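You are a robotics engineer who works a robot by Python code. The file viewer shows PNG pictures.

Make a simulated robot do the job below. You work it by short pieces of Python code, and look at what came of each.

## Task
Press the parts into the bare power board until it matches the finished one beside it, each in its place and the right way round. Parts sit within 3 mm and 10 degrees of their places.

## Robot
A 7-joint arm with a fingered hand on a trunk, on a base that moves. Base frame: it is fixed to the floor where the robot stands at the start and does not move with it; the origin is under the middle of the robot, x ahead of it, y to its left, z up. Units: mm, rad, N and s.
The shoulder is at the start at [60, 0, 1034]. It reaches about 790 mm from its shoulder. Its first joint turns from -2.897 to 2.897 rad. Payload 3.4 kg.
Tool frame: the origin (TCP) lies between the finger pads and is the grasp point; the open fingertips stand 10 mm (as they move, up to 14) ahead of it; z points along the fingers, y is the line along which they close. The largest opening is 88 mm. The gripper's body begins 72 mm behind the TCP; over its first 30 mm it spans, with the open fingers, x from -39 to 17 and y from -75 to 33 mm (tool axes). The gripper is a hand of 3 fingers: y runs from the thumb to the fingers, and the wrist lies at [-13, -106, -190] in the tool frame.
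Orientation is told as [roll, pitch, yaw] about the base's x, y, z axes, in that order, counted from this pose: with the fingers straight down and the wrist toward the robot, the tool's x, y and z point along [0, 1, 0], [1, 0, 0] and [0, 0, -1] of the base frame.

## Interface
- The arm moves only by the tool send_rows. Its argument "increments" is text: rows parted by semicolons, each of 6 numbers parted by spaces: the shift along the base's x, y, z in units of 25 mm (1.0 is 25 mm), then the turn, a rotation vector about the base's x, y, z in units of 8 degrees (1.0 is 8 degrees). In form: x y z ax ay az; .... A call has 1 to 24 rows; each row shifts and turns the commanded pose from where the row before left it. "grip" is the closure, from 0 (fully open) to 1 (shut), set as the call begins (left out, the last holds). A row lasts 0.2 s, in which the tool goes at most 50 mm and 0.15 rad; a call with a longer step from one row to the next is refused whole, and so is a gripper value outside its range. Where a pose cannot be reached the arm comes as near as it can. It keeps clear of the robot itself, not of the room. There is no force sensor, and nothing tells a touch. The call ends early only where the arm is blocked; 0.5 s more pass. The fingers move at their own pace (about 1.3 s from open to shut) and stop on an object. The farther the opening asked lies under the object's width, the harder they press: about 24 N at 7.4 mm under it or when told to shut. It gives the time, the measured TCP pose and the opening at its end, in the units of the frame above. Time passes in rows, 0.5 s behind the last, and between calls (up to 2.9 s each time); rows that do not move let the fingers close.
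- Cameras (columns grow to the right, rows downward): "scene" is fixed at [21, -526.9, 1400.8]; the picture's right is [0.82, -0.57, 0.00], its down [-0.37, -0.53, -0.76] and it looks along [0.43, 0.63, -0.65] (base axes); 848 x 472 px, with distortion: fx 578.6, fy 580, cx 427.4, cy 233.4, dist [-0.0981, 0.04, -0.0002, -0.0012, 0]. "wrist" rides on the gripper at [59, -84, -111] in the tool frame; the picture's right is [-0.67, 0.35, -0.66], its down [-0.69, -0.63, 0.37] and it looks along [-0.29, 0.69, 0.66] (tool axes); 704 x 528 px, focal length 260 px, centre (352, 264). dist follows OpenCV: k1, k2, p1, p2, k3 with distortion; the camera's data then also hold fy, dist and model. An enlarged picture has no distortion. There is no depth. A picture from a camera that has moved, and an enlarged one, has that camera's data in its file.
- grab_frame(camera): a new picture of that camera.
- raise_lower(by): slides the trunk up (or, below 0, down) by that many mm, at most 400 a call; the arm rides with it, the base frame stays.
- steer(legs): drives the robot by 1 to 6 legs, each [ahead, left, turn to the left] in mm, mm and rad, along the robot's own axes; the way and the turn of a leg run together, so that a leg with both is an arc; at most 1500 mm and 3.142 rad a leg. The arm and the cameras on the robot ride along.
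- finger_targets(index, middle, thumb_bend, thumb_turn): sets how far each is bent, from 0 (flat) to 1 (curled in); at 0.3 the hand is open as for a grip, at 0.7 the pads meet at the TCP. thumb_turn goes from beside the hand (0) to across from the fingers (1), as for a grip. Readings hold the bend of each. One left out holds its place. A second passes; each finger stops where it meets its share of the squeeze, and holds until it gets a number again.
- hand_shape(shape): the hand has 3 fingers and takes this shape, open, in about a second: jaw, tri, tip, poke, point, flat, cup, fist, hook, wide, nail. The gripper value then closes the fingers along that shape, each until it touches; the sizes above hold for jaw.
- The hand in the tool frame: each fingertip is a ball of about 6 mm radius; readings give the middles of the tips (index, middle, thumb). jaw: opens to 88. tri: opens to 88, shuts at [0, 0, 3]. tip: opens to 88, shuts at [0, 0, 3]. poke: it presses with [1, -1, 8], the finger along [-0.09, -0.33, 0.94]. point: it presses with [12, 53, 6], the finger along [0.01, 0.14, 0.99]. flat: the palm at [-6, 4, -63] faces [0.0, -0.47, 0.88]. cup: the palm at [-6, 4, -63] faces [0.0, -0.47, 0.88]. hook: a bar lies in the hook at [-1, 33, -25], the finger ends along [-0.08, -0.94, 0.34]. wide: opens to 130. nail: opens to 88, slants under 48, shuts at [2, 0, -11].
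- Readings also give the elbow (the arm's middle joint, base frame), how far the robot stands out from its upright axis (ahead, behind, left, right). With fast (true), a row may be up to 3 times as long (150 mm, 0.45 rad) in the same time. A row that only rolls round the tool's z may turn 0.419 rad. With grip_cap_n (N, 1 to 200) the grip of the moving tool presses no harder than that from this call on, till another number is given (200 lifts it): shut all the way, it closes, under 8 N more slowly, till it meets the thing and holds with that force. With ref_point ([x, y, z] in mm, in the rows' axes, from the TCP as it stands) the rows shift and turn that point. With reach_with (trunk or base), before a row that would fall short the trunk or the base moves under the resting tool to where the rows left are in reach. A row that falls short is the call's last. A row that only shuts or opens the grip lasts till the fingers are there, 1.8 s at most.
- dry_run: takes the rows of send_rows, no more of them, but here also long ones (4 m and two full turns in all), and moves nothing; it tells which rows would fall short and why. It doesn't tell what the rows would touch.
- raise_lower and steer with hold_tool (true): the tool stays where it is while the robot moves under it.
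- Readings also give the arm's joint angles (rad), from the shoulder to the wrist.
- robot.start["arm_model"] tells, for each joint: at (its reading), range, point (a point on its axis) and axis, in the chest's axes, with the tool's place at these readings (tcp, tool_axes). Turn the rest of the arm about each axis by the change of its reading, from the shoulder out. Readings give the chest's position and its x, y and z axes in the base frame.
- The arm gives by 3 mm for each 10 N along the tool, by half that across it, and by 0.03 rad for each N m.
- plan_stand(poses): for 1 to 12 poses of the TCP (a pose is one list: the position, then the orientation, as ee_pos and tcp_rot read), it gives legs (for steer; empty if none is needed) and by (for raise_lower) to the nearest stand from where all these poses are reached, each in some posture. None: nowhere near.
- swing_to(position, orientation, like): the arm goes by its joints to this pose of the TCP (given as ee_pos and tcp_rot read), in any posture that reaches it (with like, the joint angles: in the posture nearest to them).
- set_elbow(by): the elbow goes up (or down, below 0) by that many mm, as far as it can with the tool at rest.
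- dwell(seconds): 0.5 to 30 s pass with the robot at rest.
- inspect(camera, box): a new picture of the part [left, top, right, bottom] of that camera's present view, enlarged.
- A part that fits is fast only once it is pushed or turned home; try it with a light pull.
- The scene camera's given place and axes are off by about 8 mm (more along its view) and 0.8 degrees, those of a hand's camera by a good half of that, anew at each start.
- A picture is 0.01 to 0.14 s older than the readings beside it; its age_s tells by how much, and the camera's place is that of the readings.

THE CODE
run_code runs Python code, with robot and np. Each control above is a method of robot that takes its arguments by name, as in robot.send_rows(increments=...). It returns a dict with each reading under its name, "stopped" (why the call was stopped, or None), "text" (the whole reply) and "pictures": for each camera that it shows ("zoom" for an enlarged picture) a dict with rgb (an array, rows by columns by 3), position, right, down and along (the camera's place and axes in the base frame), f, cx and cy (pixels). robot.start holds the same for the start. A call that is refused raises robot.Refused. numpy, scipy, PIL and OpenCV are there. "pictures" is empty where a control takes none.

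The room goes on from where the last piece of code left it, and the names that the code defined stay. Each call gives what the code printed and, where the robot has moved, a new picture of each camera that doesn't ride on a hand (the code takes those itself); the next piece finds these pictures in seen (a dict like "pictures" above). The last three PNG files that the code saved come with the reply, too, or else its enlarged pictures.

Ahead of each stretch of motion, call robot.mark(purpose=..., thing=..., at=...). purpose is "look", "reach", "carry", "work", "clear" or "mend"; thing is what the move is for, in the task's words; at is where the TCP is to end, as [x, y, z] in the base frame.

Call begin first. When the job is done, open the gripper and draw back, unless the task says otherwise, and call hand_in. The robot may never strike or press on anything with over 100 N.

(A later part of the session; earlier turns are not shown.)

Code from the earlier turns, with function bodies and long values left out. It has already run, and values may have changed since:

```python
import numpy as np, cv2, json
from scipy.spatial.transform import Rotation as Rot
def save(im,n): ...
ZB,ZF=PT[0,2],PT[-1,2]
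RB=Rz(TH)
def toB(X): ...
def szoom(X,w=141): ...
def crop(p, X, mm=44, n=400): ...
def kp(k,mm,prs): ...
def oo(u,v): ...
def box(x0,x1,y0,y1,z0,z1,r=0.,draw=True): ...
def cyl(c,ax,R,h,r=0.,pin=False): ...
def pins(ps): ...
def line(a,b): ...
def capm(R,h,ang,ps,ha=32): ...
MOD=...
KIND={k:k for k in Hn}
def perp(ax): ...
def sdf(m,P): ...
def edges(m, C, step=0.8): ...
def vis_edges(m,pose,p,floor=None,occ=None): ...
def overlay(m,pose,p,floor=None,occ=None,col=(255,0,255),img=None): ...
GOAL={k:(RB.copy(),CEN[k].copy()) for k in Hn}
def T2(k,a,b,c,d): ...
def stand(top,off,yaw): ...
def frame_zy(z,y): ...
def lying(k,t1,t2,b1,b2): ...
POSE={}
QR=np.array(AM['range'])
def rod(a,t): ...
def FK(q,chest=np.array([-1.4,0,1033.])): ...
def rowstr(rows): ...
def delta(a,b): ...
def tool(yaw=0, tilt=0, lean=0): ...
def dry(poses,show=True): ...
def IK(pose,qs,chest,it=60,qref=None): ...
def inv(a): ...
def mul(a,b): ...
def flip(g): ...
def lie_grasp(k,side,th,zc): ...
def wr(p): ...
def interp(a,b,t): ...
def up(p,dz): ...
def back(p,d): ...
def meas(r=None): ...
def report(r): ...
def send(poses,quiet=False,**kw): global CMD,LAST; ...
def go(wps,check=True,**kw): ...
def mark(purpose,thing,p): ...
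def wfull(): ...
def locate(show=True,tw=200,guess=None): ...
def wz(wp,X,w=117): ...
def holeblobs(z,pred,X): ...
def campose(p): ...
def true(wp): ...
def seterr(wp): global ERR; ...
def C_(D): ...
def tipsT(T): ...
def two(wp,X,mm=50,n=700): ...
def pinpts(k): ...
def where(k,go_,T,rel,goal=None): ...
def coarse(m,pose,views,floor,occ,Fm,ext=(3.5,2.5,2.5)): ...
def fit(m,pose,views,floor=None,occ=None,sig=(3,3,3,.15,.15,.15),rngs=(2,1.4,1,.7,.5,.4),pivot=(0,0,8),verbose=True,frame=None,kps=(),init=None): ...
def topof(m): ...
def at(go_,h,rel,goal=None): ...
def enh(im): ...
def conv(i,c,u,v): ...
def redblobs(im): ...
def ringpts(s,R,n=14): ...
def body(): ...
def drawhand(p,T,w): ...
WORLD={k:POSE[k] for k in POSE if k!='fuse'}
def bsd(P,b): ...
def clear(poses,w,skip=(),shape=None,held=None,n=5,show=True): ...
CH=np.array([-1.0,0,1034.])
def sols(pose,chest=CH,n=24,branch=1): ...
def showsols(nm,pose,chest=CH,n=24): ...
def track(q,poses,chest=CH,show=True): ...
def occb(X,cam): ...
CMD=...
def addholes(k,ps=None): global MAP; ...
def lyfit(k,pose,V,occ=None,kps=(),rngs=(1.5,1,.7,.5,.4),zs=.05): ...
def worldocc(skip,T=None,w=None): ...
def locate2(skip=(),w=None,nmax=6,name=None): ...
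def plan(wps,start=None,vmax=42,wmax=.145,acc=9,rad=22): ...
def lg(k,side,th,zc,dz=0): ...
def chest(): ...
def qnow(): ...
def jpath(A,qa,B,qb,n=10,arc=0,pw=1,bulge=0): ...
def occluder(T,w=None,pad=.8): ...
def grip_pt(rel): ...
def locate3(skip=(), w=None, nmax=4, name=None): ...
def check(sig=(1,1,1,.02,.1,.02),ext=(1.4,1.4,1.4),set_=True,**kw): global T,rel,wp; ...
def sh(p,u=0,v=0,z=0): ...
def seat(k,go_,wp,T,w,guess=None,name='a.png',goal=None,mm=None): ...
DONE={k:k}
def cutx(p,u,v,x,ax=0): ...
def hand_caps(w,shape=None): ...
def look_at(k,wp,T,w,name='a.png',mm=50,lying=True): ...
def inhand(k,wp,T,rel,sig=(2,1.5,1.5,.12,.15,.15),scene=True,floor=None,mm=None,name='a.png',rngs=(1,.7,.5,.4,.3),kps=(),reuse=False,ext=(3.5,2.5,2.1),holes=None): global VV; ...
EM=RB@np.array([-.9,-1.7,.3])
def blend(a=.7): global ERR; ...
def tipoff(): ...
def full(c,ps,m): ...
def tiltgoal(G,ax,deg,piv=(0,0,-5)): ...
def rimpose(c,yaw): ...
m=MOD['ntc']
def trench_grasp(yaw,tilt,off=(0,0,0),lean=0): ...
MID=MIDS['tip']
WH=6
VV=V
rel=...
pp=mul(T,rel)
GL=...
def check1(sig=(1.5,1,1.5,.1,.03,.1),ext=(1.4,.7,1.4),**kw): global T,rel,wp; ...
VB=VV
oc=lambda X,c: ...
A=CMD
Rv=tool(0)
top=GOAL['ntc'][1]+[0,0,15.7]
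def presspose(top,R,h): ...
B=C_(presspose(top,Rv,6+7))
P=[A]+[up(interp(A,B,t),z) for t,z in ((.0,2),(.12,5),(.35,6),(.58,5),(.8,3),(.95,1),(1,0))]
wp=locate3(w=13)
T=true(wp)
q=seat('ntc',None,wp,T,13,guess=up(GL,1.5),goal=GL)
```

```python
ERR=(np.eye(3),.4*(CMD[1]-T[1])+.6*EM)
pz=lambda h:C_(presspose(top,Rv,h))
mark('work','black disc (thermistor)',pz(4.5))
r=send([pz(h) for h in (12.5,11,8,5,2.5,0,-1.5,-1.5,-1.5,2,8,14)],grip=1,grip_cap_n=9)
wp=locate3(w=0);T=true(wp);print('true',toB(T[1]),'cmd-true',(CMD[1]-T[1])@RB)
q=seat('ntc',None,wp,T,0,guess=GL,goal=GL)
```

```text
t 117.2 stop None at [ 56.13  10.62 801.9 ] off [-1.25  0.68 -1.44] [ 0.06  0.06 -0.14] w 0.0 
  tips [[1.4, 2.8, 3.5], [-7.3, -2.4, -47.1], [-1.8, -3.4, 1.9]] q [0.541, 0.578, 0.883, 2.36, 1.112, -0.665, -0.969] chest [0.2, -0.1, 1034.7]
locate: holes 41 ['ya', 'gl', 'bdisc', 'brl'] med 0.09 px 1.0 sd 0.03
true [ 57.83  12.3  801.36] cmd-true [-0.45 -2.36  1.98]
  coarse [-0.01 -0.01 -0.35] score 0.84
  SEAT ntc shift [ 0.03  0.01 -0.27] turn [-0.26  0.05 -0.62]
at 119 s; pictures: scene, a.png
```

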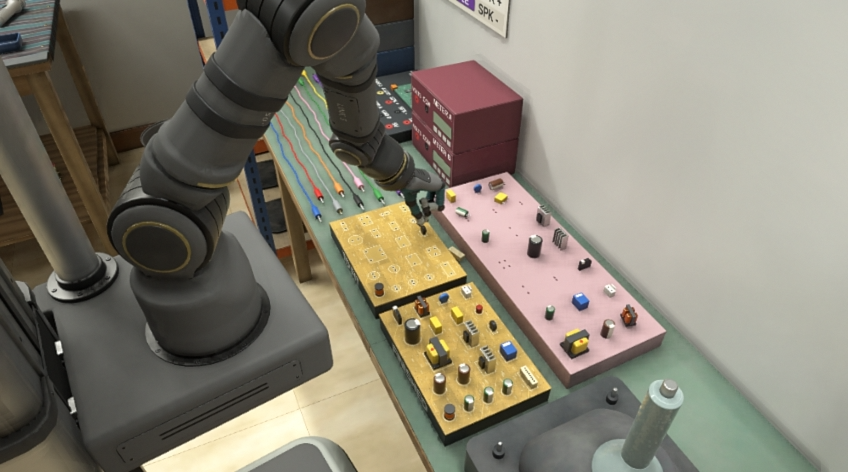

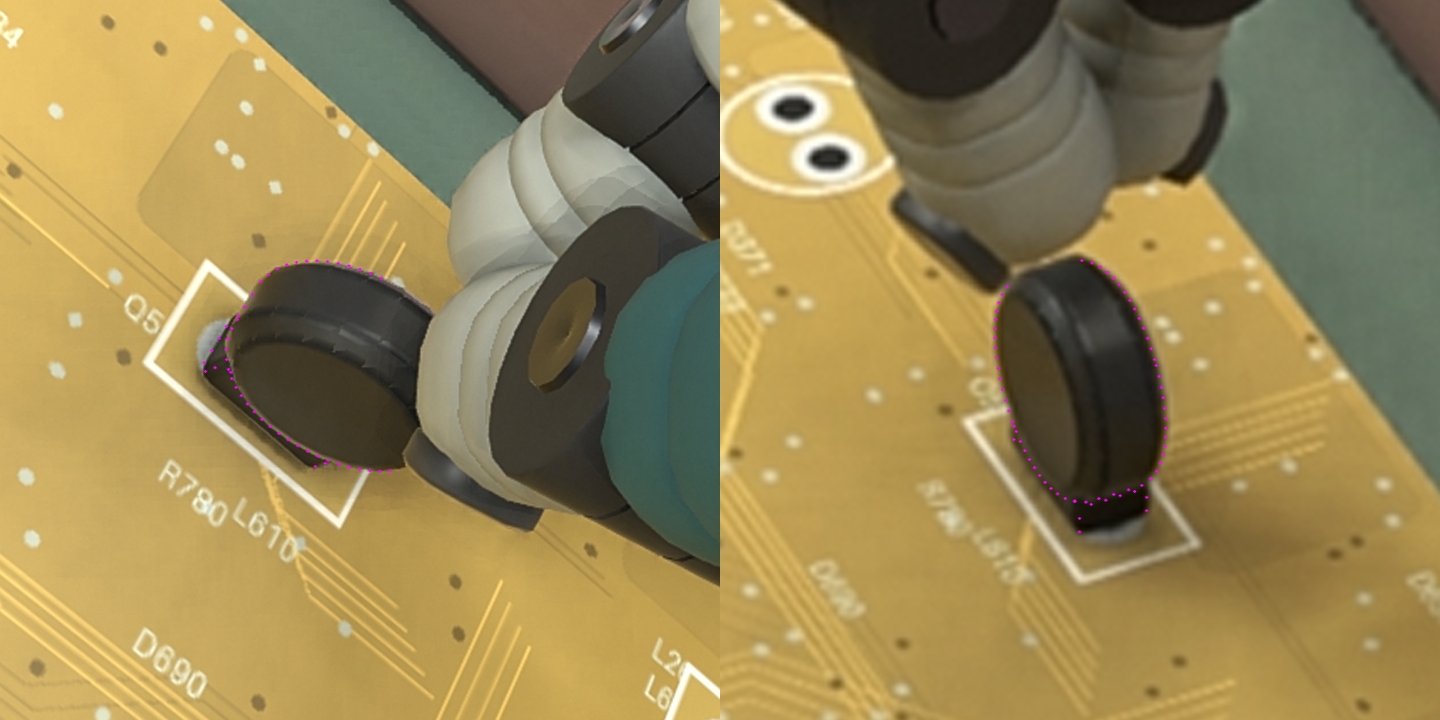

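```python
WORLD['ntc']=q;DONE['ntc']='ntc'
def relook(k,lying=True,mm=50,name='a.png',w=0):
    ps=POSE[k];m=MOD[KIND[k]];X=ps[1]+ps[0][:,2]*(topof(m)/2-2);c=crop(szoom(X),X,mm,480);oc=worldocc([k],T,w)
    return overlay(m,ps,c,None if lying else ps[1][2],oc)
save(np.hstack([relook(k) for k in ('yl','gl','brl')]),'a.png')
print(MOD['y'])
k='yl'
for side in (1,-1):
  for th in (35,40,45):
    g=lg('yl',side,th,9.5);g=up(g,ZF+7-(g[1]+g[0]@MID)[2]);print(side,th,toB(g[1]));clear(g,30,skip=['yl'],n=4)
    rel=mul(inv(g),POSE['yl'])
    if th==40:
      for go_ in ('y2','y1'):
        for GG in (GOAL[go_],flip(GOAL[go_])):
            D=mul(GG,inv(rel));print('    ',go_,(D[0][:,2]@RB).round(2),(D[0][:,1]@RB).round(2),'d',np.linalg.norm(wr(D)-[60,0,1034]).round(),clear(D,27,skip=['yl'],n=3,show=False))
```

```text
[{'t': 'box', 'lo': array([ -5., -10.,   0.]), 'hi': array([ 5., 10., 16.]), 'r': 0.8, 'draw': True}, {'t': 'cyl', 'c': array([ 0. ,  7.5, -6. ]), 'ax': array([0., 0., 1.]), 'R': 0.6, 'h': 6.0, 'r': 0.0, 'pin': True, 'draw': True}, {'t': 'cyl', 'c': array([ 0. , -7.5, -6. ]), 'ax': array([0., 0., 1.]), 'R': 0.6, 'h': 6.0, 'r': 0.0, 'pin': True, 'draw': True}]
1 35 [219.3   32.59 785.02]
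  clear [('foam', (0.6, 'f', 0)), ('brl', (4.1, 'f', 0)), ('meter', (29.0, 'b', 0)), ('bdisc', (29.8, 'f', 0))]
1 40 [219.2   32.79 784.93]
  clear [('foam', (0.7, 'f', 0)), ('brl', (2.5, 'f', 0)), ('meter', (23.0, 'b', 0)), ('bdisc', (27.4, 'f', 0))]
     y2 [-0.77  0.01 -0.64] [ 0.01  1.   -0.  ] d 502.0 [('board', (2.6, 'f', 0)), ('ntc', (8.3, 'f', 0)), ('gl', (22.6, 'b', 0))]
     y2 [ 0.77 -0.01 -0.64] [-0.01 -1.   -0.  ] d 362.0 [('board', (2.6, 'f', 0)), ('bench', (32.6, 'f', 0)), ('ntc', (33.1, 'f', 0))]
     y1 [-0.77  0.01 -0.64] [ 0.01  1.   -0.  ] d 467.0 [('board', (2.6, 'f', 0)), ('ntc', (19.1, 'b', 0)), ('bench', (32.6, 'f', 0))]
     y1 [ 0.77 -0.01 -0.64] [-0.01 -1.   -0.  ] d 343.0 [('board', (2.6, 'f', 0)), ('bench', (32.6, 'f', 0)), ('leads', (59.4, 'b', 0))]
1 45 [219.1   32.99 784.81]
  clear [('brl', (0.6, 'f', 0)), ('foam', (0.7, 'f', 0)), ('meter', (18.3, 'b', 0)), ('bdisc', (24.6, 'f', 0))]
-1 35 [218.79  33.62 784.22]
  clear [('meter', (-57.4, 'b', 0)), ('foam', (0.2, 'f', 0)), ('brl', (3.8, 'f', 0)), ('wall', (11.3, 'b', 0))]
-1 40 [218.73  33.76 784.03]
  clear [('meter', (-65.7, 'b', 0)), ('foam', (0.1, 'f', 0)), ('brl', (2.2, 'f', 0)), ('bdisc', (12.1, 'f', 0))]
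     y2 [-0.77  0.01 -0.64] [-0.01 -1.    0.  ] d 556.0 [('meter', (-45.2, 'b', 0)), ('board', (3.2, 'f', 0)), ('ntc', (7.7, 'f', 0))]
     y2 [ 0.77 -0.01 -0.64] [0.01 1.   0.  ] d 228.0 [('board', (3.2, 'f', 0)), ('ntc', (32.1, 'f', 0)), ('bench', (33.2, 'f', 0))]
     y1 [-0.77  0.01 -0.64] [-0.01 -1.    0.  ] d 525.0 [('meter', (-9.2, 'b', 0)), ('board', (3.2, 'f', 0)), ('foam', (26.1, 'b', 0))]
     y1 [ 0.77 -0.01 -0.64] [0.01 1.   0.  ] d 200.0 [('platform', (2.5, 'b', 0)), ('board', (3.2, 'f', 0)), ('bench', (33.2, 'f', 0))]
-1 45 [218.67  33.88 783.82]
  clear [('meter', (-73.2, 'b', 0)), ('foam', (0.1, 'f', 0)), ('brl', (0.3, 'f', 0)), ('bdisc', (9.4, 'f', 0))]
at 119 s; pictures: a.png
```

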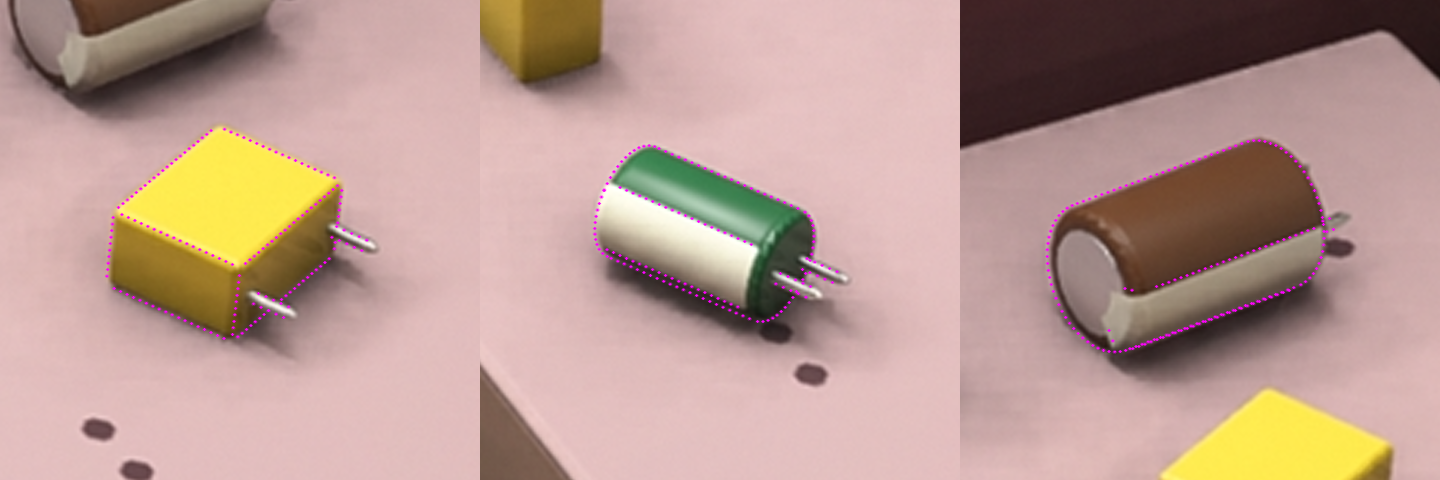

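```python
k='yl';g=lg('yl',1,38,9.5);g=up(g,ZF+6.9-(g[1]+g[0]@MID)[2]);ERR=(np.eye(3),EM.copy())
H=up(g,14)
W=[(C_(sh(up(interp(CMD,g,.8),34),0,0,0)),40),(C_(H),9)];P=plan(W);print(len(P));clear(P,29);Q=track(qnow(),P,chest())
mark('reach','yellow capacitor',g)
r=go(W,grip=1-29/88,grip_cap_n=7)
wp=locate3(skip=['yl'],w=29);T=true(wp);print('true',toB(T[1]),'cmd-true',(CMD[1]-T[1])@RB)
q=look_at('yl',wp,T,29,mm=64)
```

```text
12
  clear [('yl', (8.4, 'f', 11)), ('ntc', (10.6, 'f', 1)), ('foam', (14.8, 'f', 11)), ('brl', (14.8, 'f', 11)), ('gl', (16.2, 'f', 3))]
   end [ 0.1   0.94  0.58  1.67  1.17 -0.87 -1.91] margins [2.34 1.12 1.69 0.22 1.6  1.14 1.09] err 0.0 maxstep 0.16
t 122.0 stop None at [219.87  30.8  799.  ] off [ 1.54 -0.21 -0.17] [0.12 0.18 0.14] w 25.5 
  tips [[-0.5, 20.3, 4.1], [-6.8, -3.1, -39.2], [-0.2, -21.4, 3.6]] q [0.119, 0.953, 0.607, 1.656, 1.169, -0.876, -1.934] chest [0.5, 0.1, 1034.6]
locate: holes 6 ['ya', 'gl', 'bdisc', 'brl'] med 0.11 px 0.05 sd 0.14
true [220.27  31.37 799.61] cmd-true [-1.93 -0.36 -0.44]
  fit shift [ 0.15 -0.17 -0.01] turn [ 0.02 -0.41  0.  ] med 0.09 n 280 sd [0.07 0.08 0.06] [0.35 0.34 0.47] kp []
  yl [223.98  23.39 780.37] axis [-0.44  0.9   0.01] y [ 0.9   0.44 -0.01]
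at 122 s; pictures: scene, a.png
```

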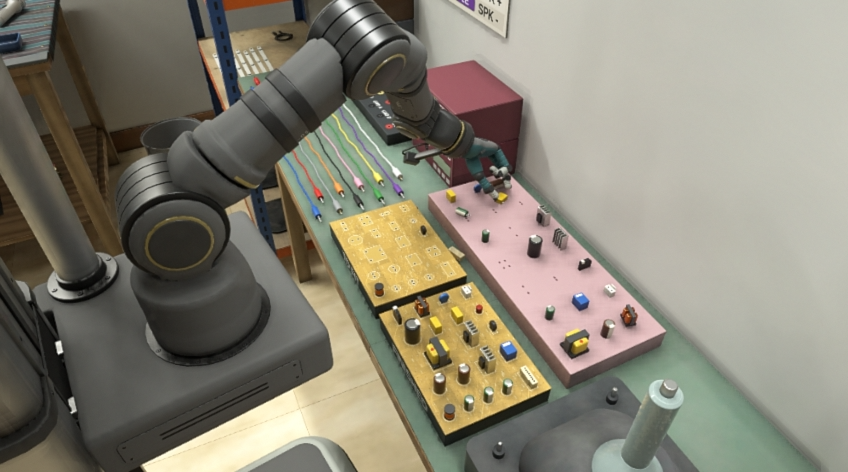

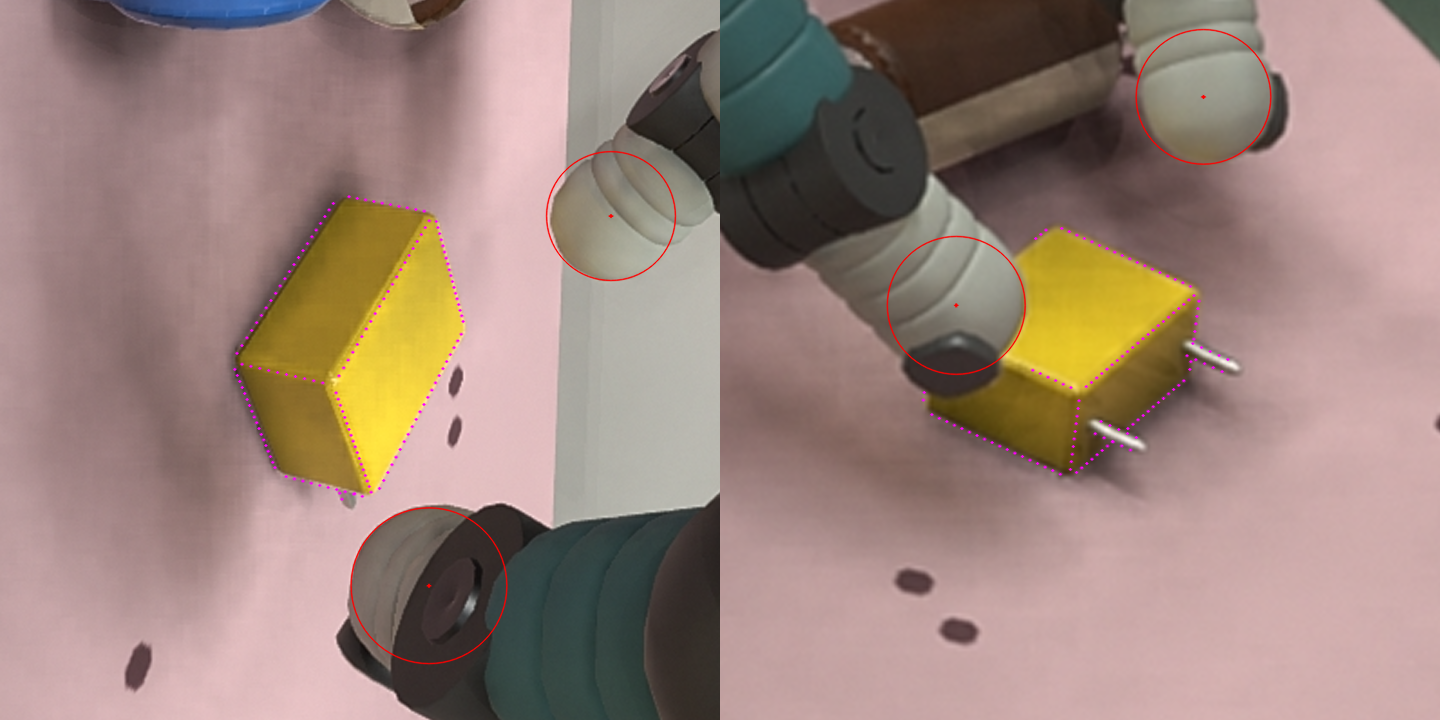

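```python
def mix(a=.3):
    global ERR
    ERR=(Rot.from_rotvec(.5*Rot.from_matrix(CMD[0]@T[0].T).as_rotvec()).as_matrix(),a*(CMD[1]-T[1])+(1-a)*EM)
def loc(skip=(),w=None):
    global wp,T
    wp=locate3(skip=skip,w=WH if w is None else w);T=true(wp);print('true',toB(T[1]),'cmd-true',(CMD[1]-T[1])@RB)
POSE['yl']=q;g=lg('yl',1,38,9.5);g=up(g,ZF+6.7-(g[1]+g[0]@MID)[2]);mix()
r=go([(C_(g),5)])
r=send([CMD]*4,grip=1,grip_cap_n=7)
WH=20;WORLD.pop('yl');loc();print((T[1]-g[1])@RB)
rel=inhand('yl',wp,T,mul(inv(T),q),ext=(1.4,2.1,1.4));grip_pt(rel);pp=mul(T,rel);print(toB(pp[1]),pp[0].T@RB)
```

```text
t 122.9 stop None at [220.91  32.58 785.3 ] off [2.8  0.95 0.55] [0.12 0.3  0.2 ] w 25.5 
  tips [[-0.5, 20.3, 4.1], [-6.8, -3.1, -39.2], [-0.2, -21.4, 3.6]] q [0.103, 0.99, 0.592, 1.639, 1.141, -0.878, -1.906] chest [0.6, 0.1, 1034.6]
t 124.5 stop None at [219.26  33.44 784.8 ] off [1.15 1.81 0.05] [0.19 0.27 0.14] w 13.3 
  tips [[0.6, 12.3, 3.7], [-7.2, -3.2, -46.1], [0.5, -14.8, 2.7]] q [0.105, 0.99, 0.592, 1.641, 1.14, -0.878, -1.902] chest [0.5, 0.1, 1034.6]
Traceback (most recent call last):
  File "code121", line 10, in <module>
    WH=20;WORLD.pop('yl');loc();print((T[1]-g[1])@RB)
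                          ~~~^^
  File "code121", line 6, in loc
    wp=locate3(skip=skip,w=WH if w is None else w);T=true(wp);print('true',toB(T[1]),'cmd-true',(CMD[1]-T[1])@RB)
  File "code59", line 5, in locate3
    n0=len(VIEWS);w0_=locate(show=False);ob=VIEWS[-1]['ob'] if w0_ is not None else []
                      ~~~~~~^^^^^^^^^^^^
  File "code23", line 41, in locate
    sc=[np.exp(-.5*(np.linalg.norm(D-c,axis=2).min(1)/1.)**2).sum()-.02*c@c for c in C];c=C[int(np.argmax(sc))]
                                                                                                ~~~~~~~~~^^^^
ValueError: attempt to get argmax of an empty sequence
at 125 s; pictures: scene, 1024_zoom.png, 1025_zoom.png
```

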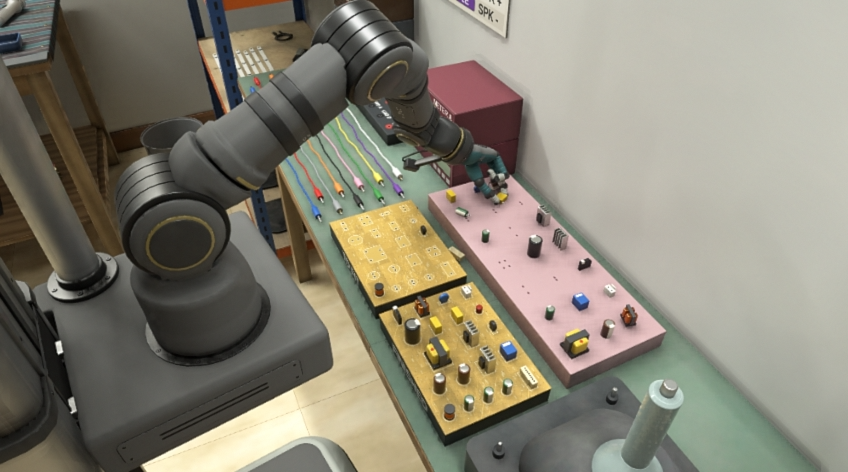

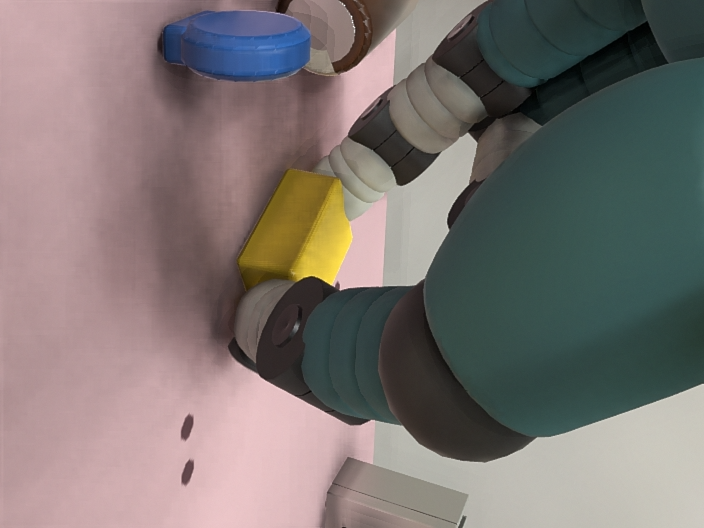

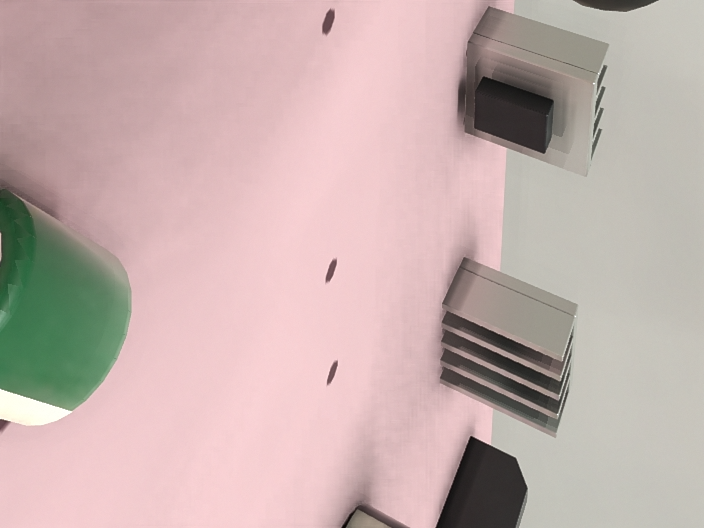

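```python
_locate0=locate
def locate(*a,**kw):
    try: return _locate0(*a,**kw)
    except Exception as e: return None
loc();print((T[1]-g[1])@RB)
rel=inhand('yl',wp,T,mul(inv(T),q),ext=(1.4,2.1,1.4));grip_pt(rel);pp=mul(T,rel);print(toB(pp[1]),pp[0].T@RB)
```

```text
locate: holes 0 ['ya', 'gl', 'bdisc', 'brl', 'hsa', 'hsb'] med 0.09 px None sd 0.25
true [219.81  32.39 786.04] cmd-true [-1.69 -0.76 -1.29]
[ 0.49 -0.53  1.37]
  coarse [-0.7  -0.7  -0.35] score 0.72
  fit shift [-0.71 -0.76 -0.34] turn [ 0.47  0.03 -0.5 ] med 0.07 n 221 sd [0.06 0.09 0.06] [0.47 0.45 0.46] kp []
  pinch point in the part [2.35 0.94 9.2 ]
[223.44  22.73 781.07] [[ 0.03  0.    1.  ]
 [ 0.9   0.44 -0.02]
 [-0.44  0.9   0.01]]
at 125 s; pictures: a.png
```

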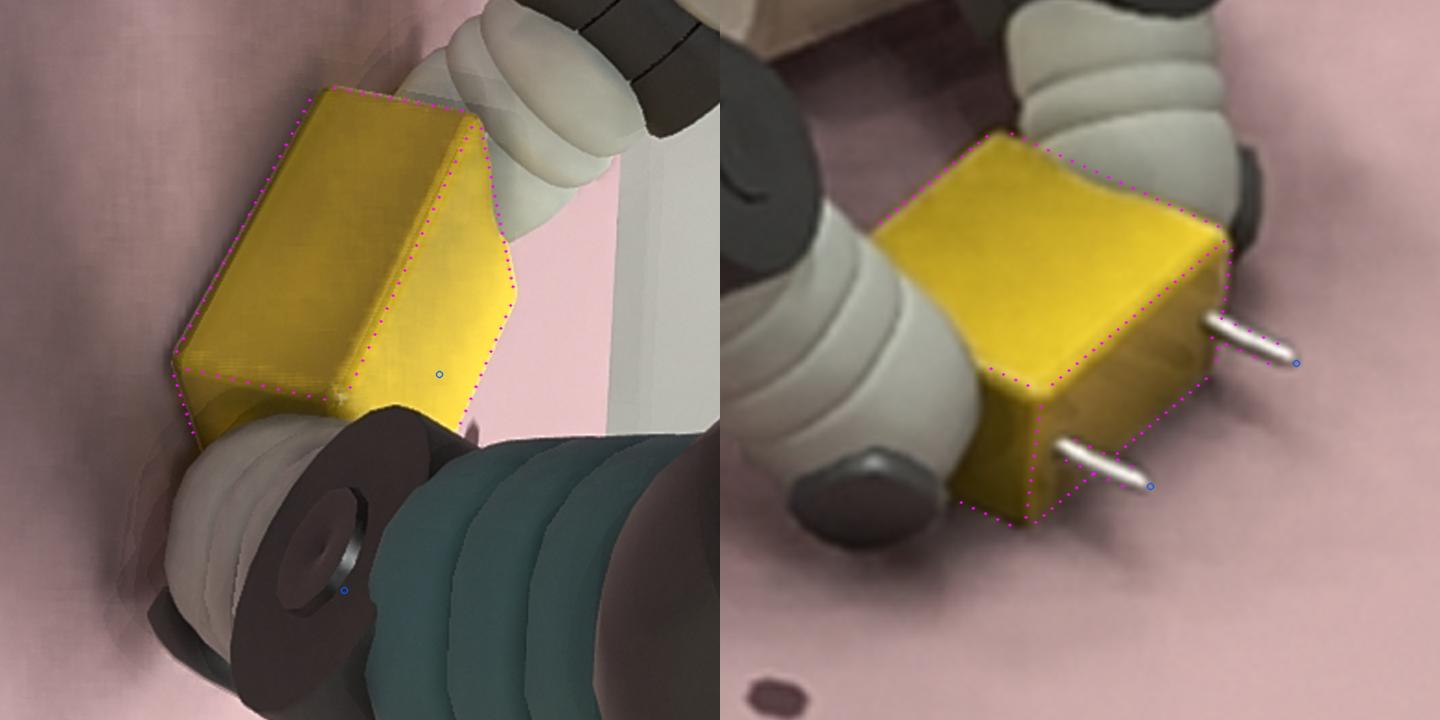

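```python
ERR=(np.eye(3),EM.copy())
for GG in (GOAL['y1'],flip(GOAL['y1'])):
    D=at(None,9,rel,GG);print((D[0][:,2]@RB).round(2),np.degrees(Rot.from_matrix(D[0]@CMD[0].T).magnitude()))
    W=[(up(CMD,22),9),(up(interp(CMD,D,.85),34),42),(D,9)];P=plan(W);print(len(P));clear(P,20,held=(k,rel));Q=track(qnow(),P,chest());print(dry(P if len(P)<=24 else P[1::2],False)['text'][:200])
```

```text
[-0.79  0.02 -0.62] 105.74178479846589
23
  clear [('board', (2.7, 'p', 22)), ('foam', (6.2, 'p', 0)), ('brl', (10.1, 'f', 0)), ('gl', (11.3, 'p', 7)), ('ya', (15.3, 'f', 7))]
   end [ 0.87  2.06  1.77  1.52  1.97 -1.67 -3.  ] margins [1.96 0.   0.7  0.73 0.9  0.34 0.  ] err 0.576 maxstep 0.32
would fall short: row 10, 11, 12, 13, 14, 15, 16, 18, 20, 21, 23 (row 10: joint 7 at its end (1 is at the shoulder); short by 16.0 mm and 0.122 rad; another posture of the arm reaches the last pose; w
[ 0.79 -0.02 -0.62] 136.65315892435902
29
  clear [('board', (2.7, 'p', 28)), ('foam', (6.1, 'p', 0)), ('gl', (9.3, 'p', 8)), ('brl', (10.1, 'f', 0)), ('ya', (19.1, 'p', 8))]
   end [-0.51  0.89  0.49  2.13  1.78 -1.46  1.02] margins [2.35 1.09 1.83 0.38 1.08 0.42 1.1 ] err 0.0 maxstep 0.19
every row is in reach
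fingertips at the last pose, as now bent (base frame): [[366.0, 120.0, 790.0], [326.0, 142.0, 816.0], [370.0, 148.0, 790.0]]
at 125 s; pictures: scene
```

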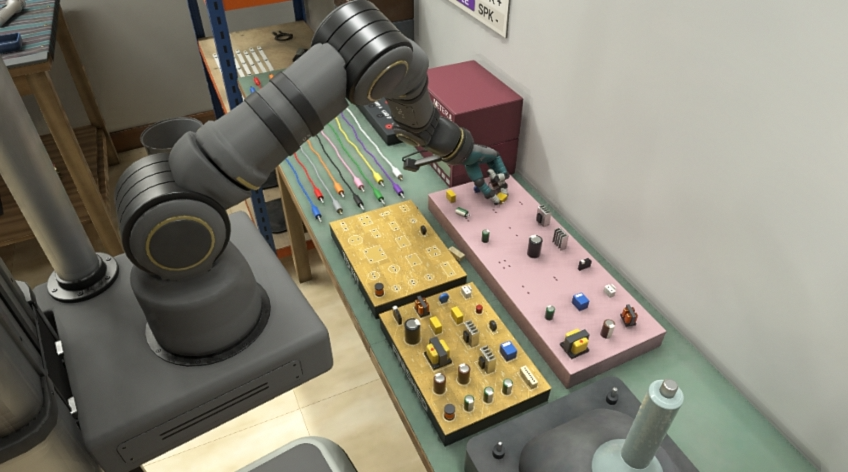

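```python
def swing(A,B,zc,lift=14,land=10,vmax=42,wmax=.147,via=None,ramp=3,v0=3.):
    # up from A, across at cruise height zc (absolute), down to B; rotation runs with the crossing
    ang=Rot.from_matrix(B[0]@A[0].T).magnitude() if via is None else sum(Rot.from_matrix(b@a.T).magnitude() for a,b in zip([A[0]]+via,via+[B[0]]))
    dist=np.linalg.norm((B[1]-A[1])[:2]);need=max(ang/wmax,dist/vmax,1);rp=int(min(ramp,max(1,np.sqrt(need*ramp)//1)))
    ru=np.arange(1,rp+1)/(rp+1);n=max(int(np.ceil(need-2*ru.sum())),0);v=np.r_[ru,np.ones(n),ru[::-1]];s=np.cumsum(v)/v.sum()
    def steps(h,v0):
        o=[];z=0;v=v0
        while z<h: z+=v;o.append(z);v=min(v+3.,12)
        return np.array(o)*h/o[-1] if o else np.zeros(0)
    pre=steps(lift,v0);post=steps(land,2.)[::-1]
    Rs=[A[0]]+(via or [])+[B[0]];cum=np.r_[0,np.cumsum([max(Rot.from_matrix(b@a.T).magnitude(),1e-9) for a,b in zip(Rs[:-1],Rs[1:])])];cum/=cum[-1]
    def Rat(t):
        i=min(np.searchsorted(cum,t,side='right')-1,len(Rs)-2);return interp((Rs[i],A[1]),(Rs[i+1],A[1]),(t-cum[i])/(cum[i+1]-cum[i]))[0]
    P=[up(A,z) for z in pre];za=A[1][2]+lift;zb=B[1][2]+land;N=len(s)
    for i,t in enumerate(s):
        z=min(zc,za+13*(i+1),zb+11*(N-1-i)) if zc>=max(za,zb) else za+(zb-za)*t
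        z=max(z,za+(zb-za)*(i+1)/N if zc<max(za,zb) else min(z,1e9))
        X=A[1]+(B[1]-A[1])*t;P.append((Rat(t),np.array([X[0],X[1],z])))
    return P+[up(B,z) for z in post[1:]]+([B] if land>0 else [])
def vet(P,w,held=None,skip=(),n=4):
    clear(P,w,held=held,skip=skip,n=n);Q=track(qnow(),P,chest());t=dry(P if len(P)<=24 else P[1::2]+[P[-1]],False)['text'];ok='every row is in reach' in t
    D_=np.array([delta(a,b) for a,b in zip([CMD]+P,P)]);print('  rows',len(P),'max step',(np.linalg.norm(D_[:,:3],axis=1).max()*25).round(1),np.radians(np.linalg.norm(D_[:,3:],axis=1).max()*8).round(3),'ok' if ok else t);return ok
GL=flip(GOAL['y1']);D=at(None,9,rel,GL);assert (D[0][:,2]@RB)[0]>0
P=swing(CMD,D,822,lift=16,land=5)
if vet(P,20,(k,rel)):
    mark('carry','yellow capacitor',D);r=send(P)
    d=check(sig=(1,1,1,.05,.1,.05));print(tipoff())
```

```text
clear [('foam', (0.8, 'p', 0)), ('board', (2.7, 'p', 24)), ('brl', (6.1, 'f', 0)), ('gl', (17.9, 'p', 9))]
   end [-0.44  0.92  0.56  2.13  1.74 -1.52  1.03] margins [2.42 1.08 1.83 0.38 1.13 0.43 1.09] err 0.0 maxstep 0.2
  rows 25 max step 14.1 0.14 ok
t 130.6 stop None at [-19.84  47.13 791.9 ] off [0.73 2.28 1.76] [-0.13  0.24  0.02] w 12.8 
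  tips [[0.6, 12.3, 3.7], [-6.9, -2.0, -48.7], [1.2, -15.1, 3.1]] q [-0.225, 1.056, 0.77, 2.128, 1.593, -1.707, 1.038] chest [0.2, 0.9, 1034.0]
locate: holes 54 ['fuse', 'ya', 'ntc', 'bdisc'] med 0.11 px 0.27 sd 0.04
true [-18.88  48.03 791.1 ] cmd-true [-1.69 -3.19 -0.96] [-0.02 -0.19 -0.01] meas-true [-0.97 -0.91  0.8 ]
  coarse [0.35 0.   0.  ] score 0.71
  fit shift [ 0.39 -0.17 -0.09] turn [-0.51  0.89  1.92] med 0.05 n 180 sd [0.06 0.09 0.09] [0.56 0.53 0.49] kp []
  pinch point in the part [2.52 1.12 8.84]
  part from goal: shift [-1.11 -1.78 10.67] turn [-1.19  0.72 -1.58] pin tips off [[-0.98, -1.91, 10.51], [-1.39, -1.9, 10.83]]
[ 1.18  1.91 10.67]
at 131 s; pictures: scene, a.png
```

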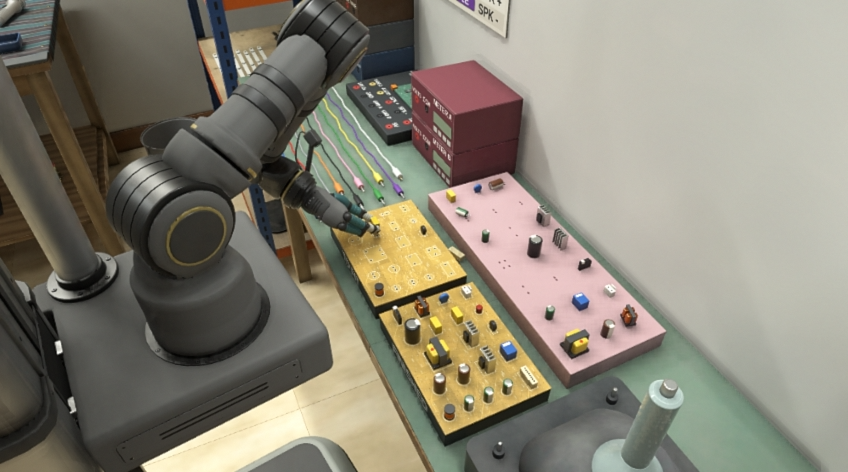

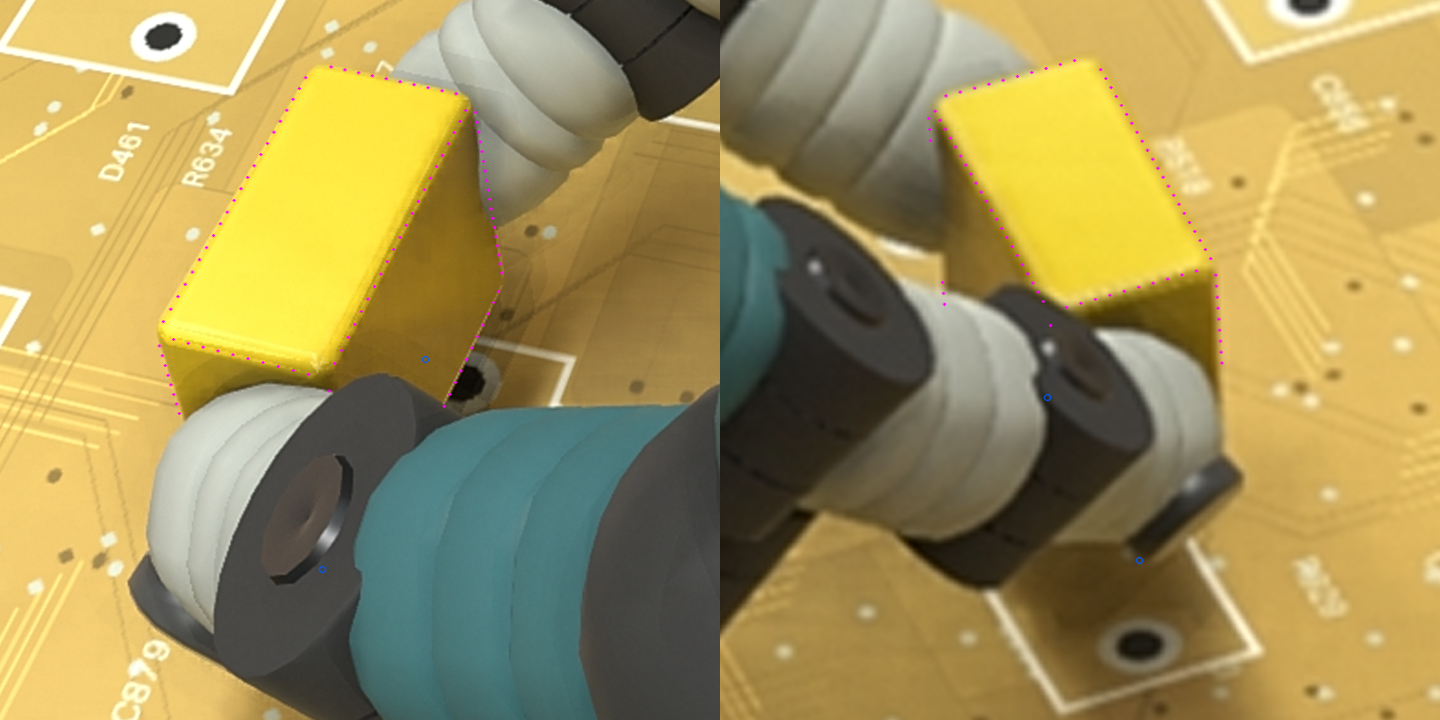

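```python
mix(.5);r=go([(at(None,7.2,rel,GL),2)])
d=check(sig=(.5,.5,.5,.03,.03,.03),ext=None);print(tipoff())
```

```text
t 132.0 stop None at [-19.29  45.49 786.8 ] off [ 1.84  1.62 -0.59] [ 0.09 -0.23  0.09] w 12.8 
  tips [[0.6, 12.3, 3.7], [-6.9, -2.0, -48.7], [-0.4, -15.3, 3.5]] q [-0.234, 1.061, 0.756, 2.135, 1.573, -1.705, 1.025] chest [0.1, 0.9, 1034.0]
locate: holes 70 ['fuse', 'ya', 'ntc', 'bdisc'] med 0.12 px 0.26 sd 0.03
true [-19.02  46.82 787.17] cmd-true [-2.1  -2.94  0.22] [-0.12  0.21  0.1 ] meas-true [-0.27 -1.32 -0.37]
  fit shift [-0.13  0.   -0.22] turn [ 0.4  -1.33 -0.25] med 0.06 n 178 sd [0.06 0.09 0.1 ] [0.59 0.51 0.46] kp []
  pinch point in the part [2.27 1.12 8.81]
  part from goal: shift [-0.39 -0.53  6.66] turn [-0.16 -1.04  0.34] pin tips off [[-0.33, -0.55, 6.64], [-0.24, -0.55, 6.68]]
[0.28 0.55 6.66]
at 132 s; pictures: scene, a.png
```

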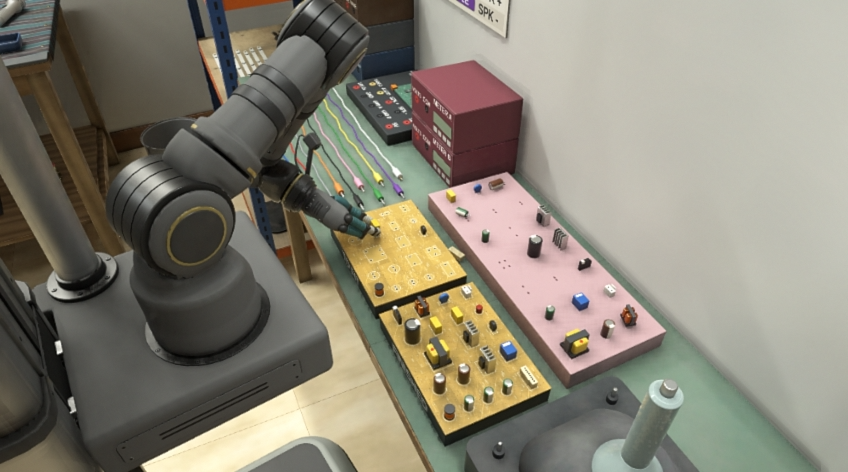

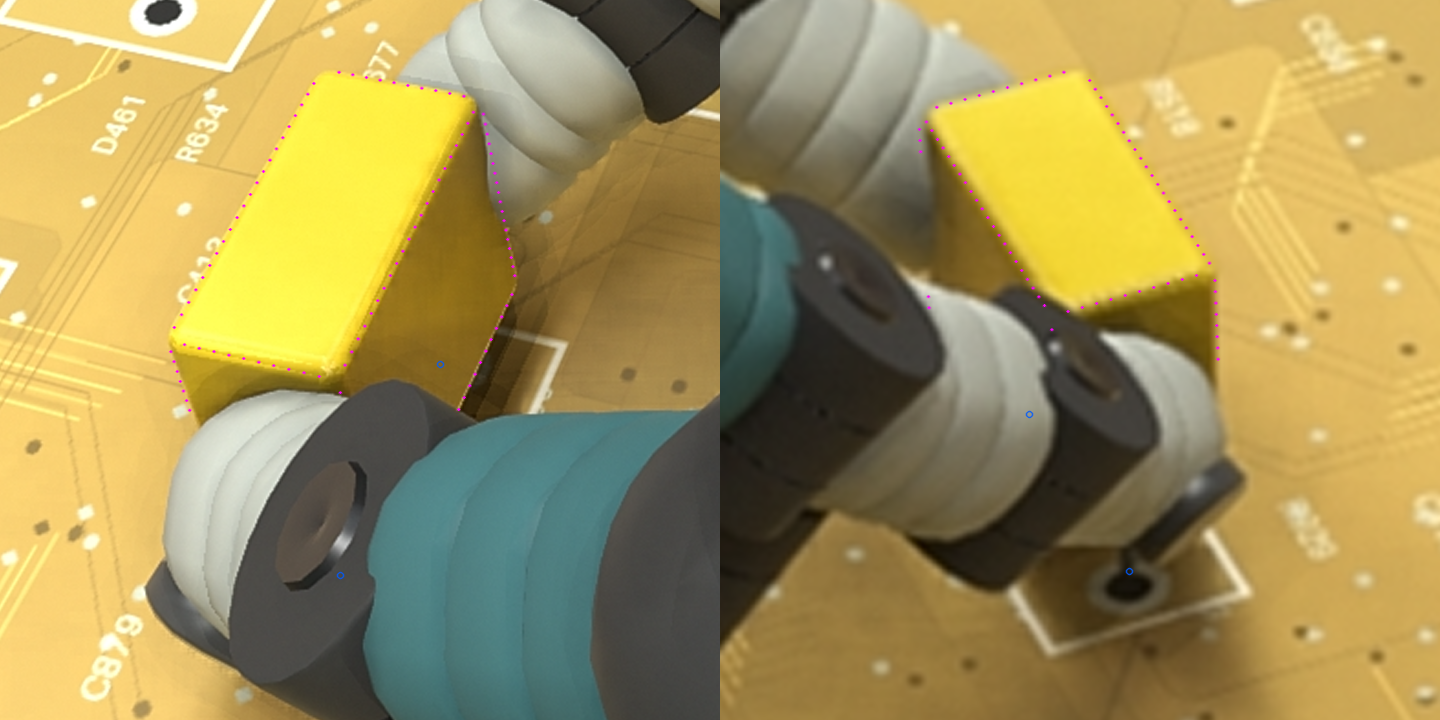

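```python
mark('work','yellow capacitor',at(None,0,rel,GL))
a=sh(CMD,-.1,-.4,0)
r=send([up(a,-z) for z in (1.2,2.8,4.5,6.2,7.6,8.2)])
d=check(sig=(1,1,1.5,.05,.08,.05),ext=(1.4,.7,1.4),set_=False);print(tipoff())
```

```text
t 133.6 stop None at [-21.27  44.58 782.  ] off [-0.05  1.11  2.81] [ 0.14 -0.46  0.04] w 13.0 
  tips [[0.6, 12.3, 3.7], [-6.9, -2.0, -48.7], [1.1, -15.1, 3.0]] q [-0.246, 1.08, 0.742, 2.124, 1.566, -1.703, 1.037] chest [-0.9, 0.8, 1034.0]
locate: holes 76 ['fuse', 'ya', 'ntc', 'bdisc'] med 0.11 px 0.26 sd 0.03
true [-19.78  46.56 781.62] cmd-true [-1.45 -3.09 -2.43]
  coarse [ 1.05  0.35 -0.7 ] score 0.72
  fit shift [ 1.2   0.28 -0.75] turn [-0.09  1.37  1.06] med 0.06 n 189 sd [0.06 0.09 0.1 ] [0.61 0.52 0.49] kp []
  pinch point in the part [2.45 0.9  7.4 ]
  part from goal: shift [-0.06 -0.15  2.61] turn [-0.94  0.55 -0.16] pin tips off [[-0.1, -0.24, 2.49], [-0.14, -0.24, 2.74]]
[0.12 0.24 2.61]
at 134 s; pictures: scene, a.png
```

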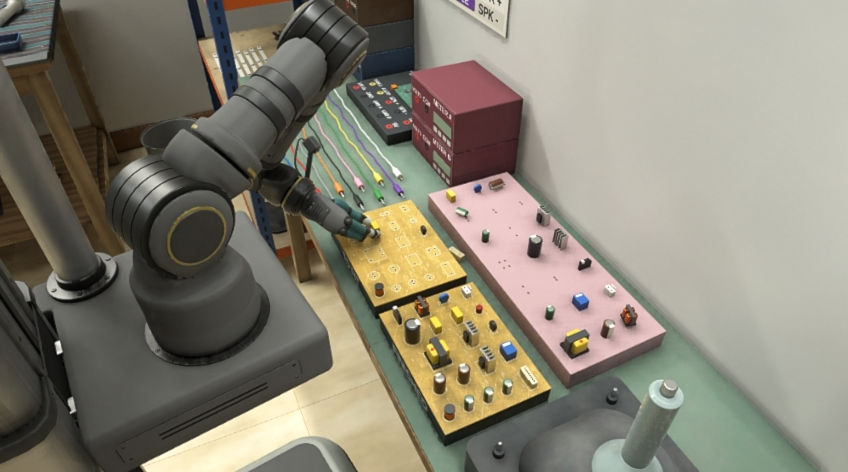

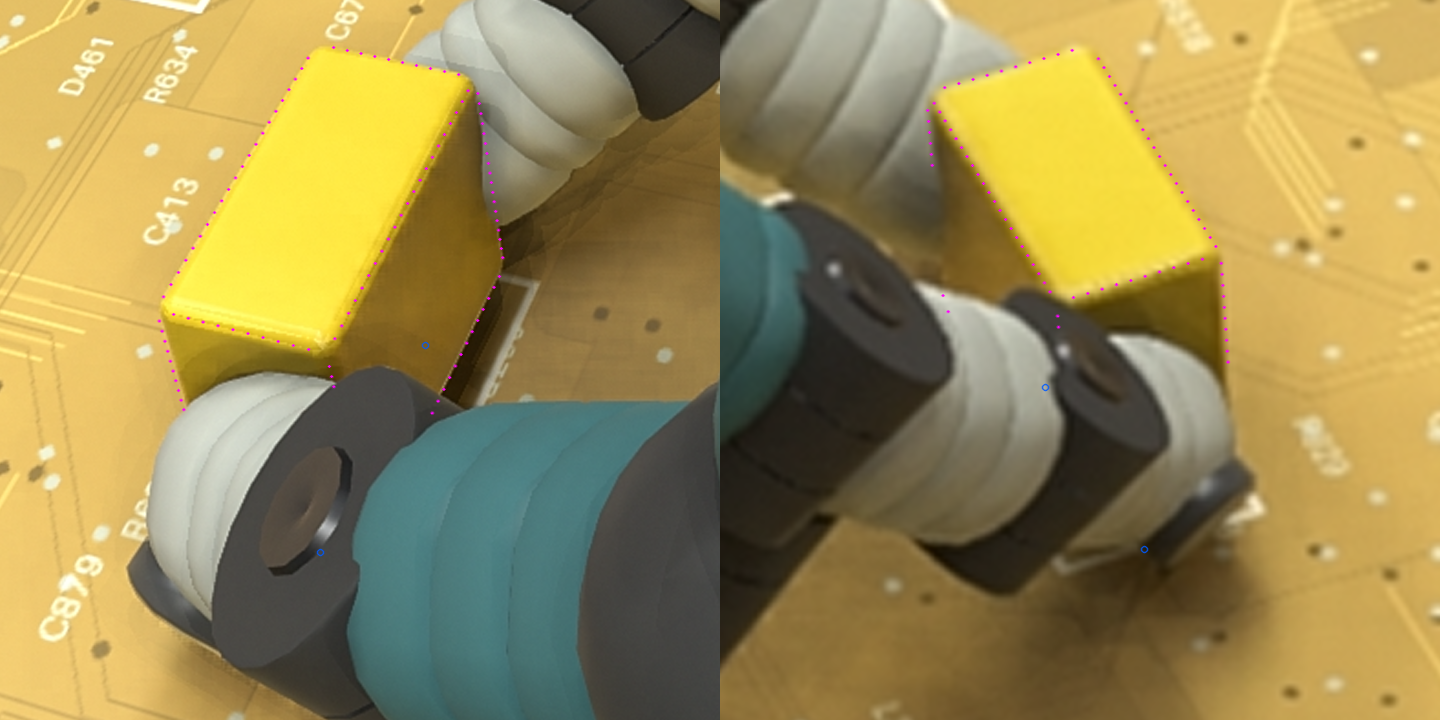

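```python
print(QR)
g2=lg('gl',1,40,12);rel2=mul(inv(g2),POSE['gl']);print(toB(g2[1]));clear(g2,22,skip=['gl'])
showsols('pick gl',g2,n=40)
for go_ in ('g3','g2','g1'):
    D2=mul(GOAL[go_],inv(rel2));print(D2[0].T@RB);clear(D2,20,skip=['gl']);showsols(go_,D2,n=40)
    s=sols(D2,CH,60);print([np.round(x[1],2).tolist() for x in s if x[1][5]<0 and x[1][1]>0][:6])
```

```text
[[-2.86  2.86]
 [-1.47  2.06]
 [-2.57  2.57]
 [ 0.03  2.57]
 [-2.86  2.86]
 [-2.01  2.01]
 [-3.    3.  ]]
[135.65  25.99 784.57]
  clear [('foam', (0.3, 'f', 0)), ('ya', (6.6, 'f', 0)), ('bdisc', (30.7, 'f', 0)), ('board', (32.5, 'f', 0)), ('bench', (35.2, 'f', 0))]
pick gl wrist [374. 158. 938.] d 365.0
     [-0.46  0.71  0.01  2.02 -1.98  0.68  1.71] margin 0.55 elbow [ 236.   86. 1209.]
     [-0.04  0.78  0.46  2.02  1.06 -0.91 -1.59] margin 0.55 elbow [ 264.   23. 1198.]
[[-0.62  0.18  0.76]
 [ 0.27  0.96  0.  ]
 [-0.73  0.21 -0.65]]
  clear [('board', (5.1, 'f', 0)), ('fin', (17.4, 'f', 0)), ('fin_wcon', (19.8, 'f', 0)), ('fin_bdisc', (20.4, 'f', 0)), ('foam', (31.8, 'b', 0))]
g3 wrist [ 481. -165.  897.] d 473.0
     [ 0.38  1.07  0.    1.46  0.69  1.48 -1.59] margin 0.53 elbow [ 287.  -90. 1130.]
     [ 0.25  1.07 -0.16  1.46 -2.33 -1.54  1.48] margin 0.46 elbow [ 296.  -67. 1128.]
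[[1.18, 1.73, 1.31, 1.46, 2.48, -1.47, 2.41], [1.18, 1.72, 1.31, 1.46, 2.48, -1.47, 2.41], [0.04, 1.13, -0.45, 1.46, -2.11, -1.68, 1.38], [0.18, 1.09, -0.26, 1.46, -2.26, -1.59, 1.44], [0.25, 1.07, -0.17, 1.46, -2.33, -1.55, 1.48], [0.25, 1.07, -0.16, 1.46, -2.33, -1.54, 1.48]]
[[-0.62  0.18  0.76]
 [ 0.27  0.96  0.  ]
 [-0.73  0.21 -0.65]]
  clear [('board', (5.1, 'f', 0)), ('fin_bdisc', (16.7, 'f', 0)), ('fin', (17.4, 'f', 0)), ('fin_choke', (18.6, 'f', 0)), ('fin_wcon', (22.0, 'b', 0))]
g2 wrist [ 453. -160.  897.] d 447.0
     [ 0.53  1.01  0.17  1.61  0.56  1.36 -1.57] margin 0.64 elbow [ 269. -115. 1145.]
     [ 0.24  1.01 -0.18  1.61 -2.32 -1.5   1.41] margin 0.51 elbow [ 290.  -62. 1144.]
[[0.23, 1.01, -0.19, 1.61, -2.32, -1.5, 1.4], [0.24, 1.01, -0.18, 1.61, -2.32, -1.5, 1.41], [-0.02, 1.09, -0.51, 1.61, -2.09, -1.66, 1.29], [0.24, 1.01, -0.19, 1.61, -2.32, -1.5, 1.41], [0.23, 1.01, -0.19, 1.61, -2.32, -1.5, 1.41], [1.28, 1.7, 1.27, 1.61, 2.48, -1.41, 2.42]]
[[-0.62  0.18  0.76]
 [ 0.27  0.96  0.  ]
 [-0.73  0.21 -0.65]]
  clear [('board', (5.1, 'f', 0)), ('fin_choke', (7.9, 'f', 0)), ('ind', (14.0, 'f', 0)), ('fin', (17.4, 'f', 0)), ('fin_bdisc', (23.8, 'b', 0))]
g1 wrist [ 426. -156.  897.] d 421.0
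     [ 0.41  0.94  0.01  1.75  0.67  1.36 -1.71] margin 0.65 elbow [ 271.  -93. 1161.]
     [ 0.23  0.95 -0.2   1.75 -2.32 -1.45  1.34] margin 0.54 elbow [ 284.  -59. 1158.]
[[-0.09, 1.06, -0.57, 1.75, -2.07, -1.65, 1.2], [1.37, 1.67, 1.23, 1.75, 2.47, -1.36, 2.43], [1.36, 1.67, 1.23, 1.75, 2.47, -1.36, 2.43], [0.23, 0.95, -0.2, 1.75, -2.32, -1.45, 1.34], [1.36, 1.66, 1.23, 1.75, 2.48, -1.36, 2.43], [0.22, 0.95, -0.21, 1.75, -2.31, -1.46, 1.33]]
at 134 s; pictures: none, as the robot has not moved
```

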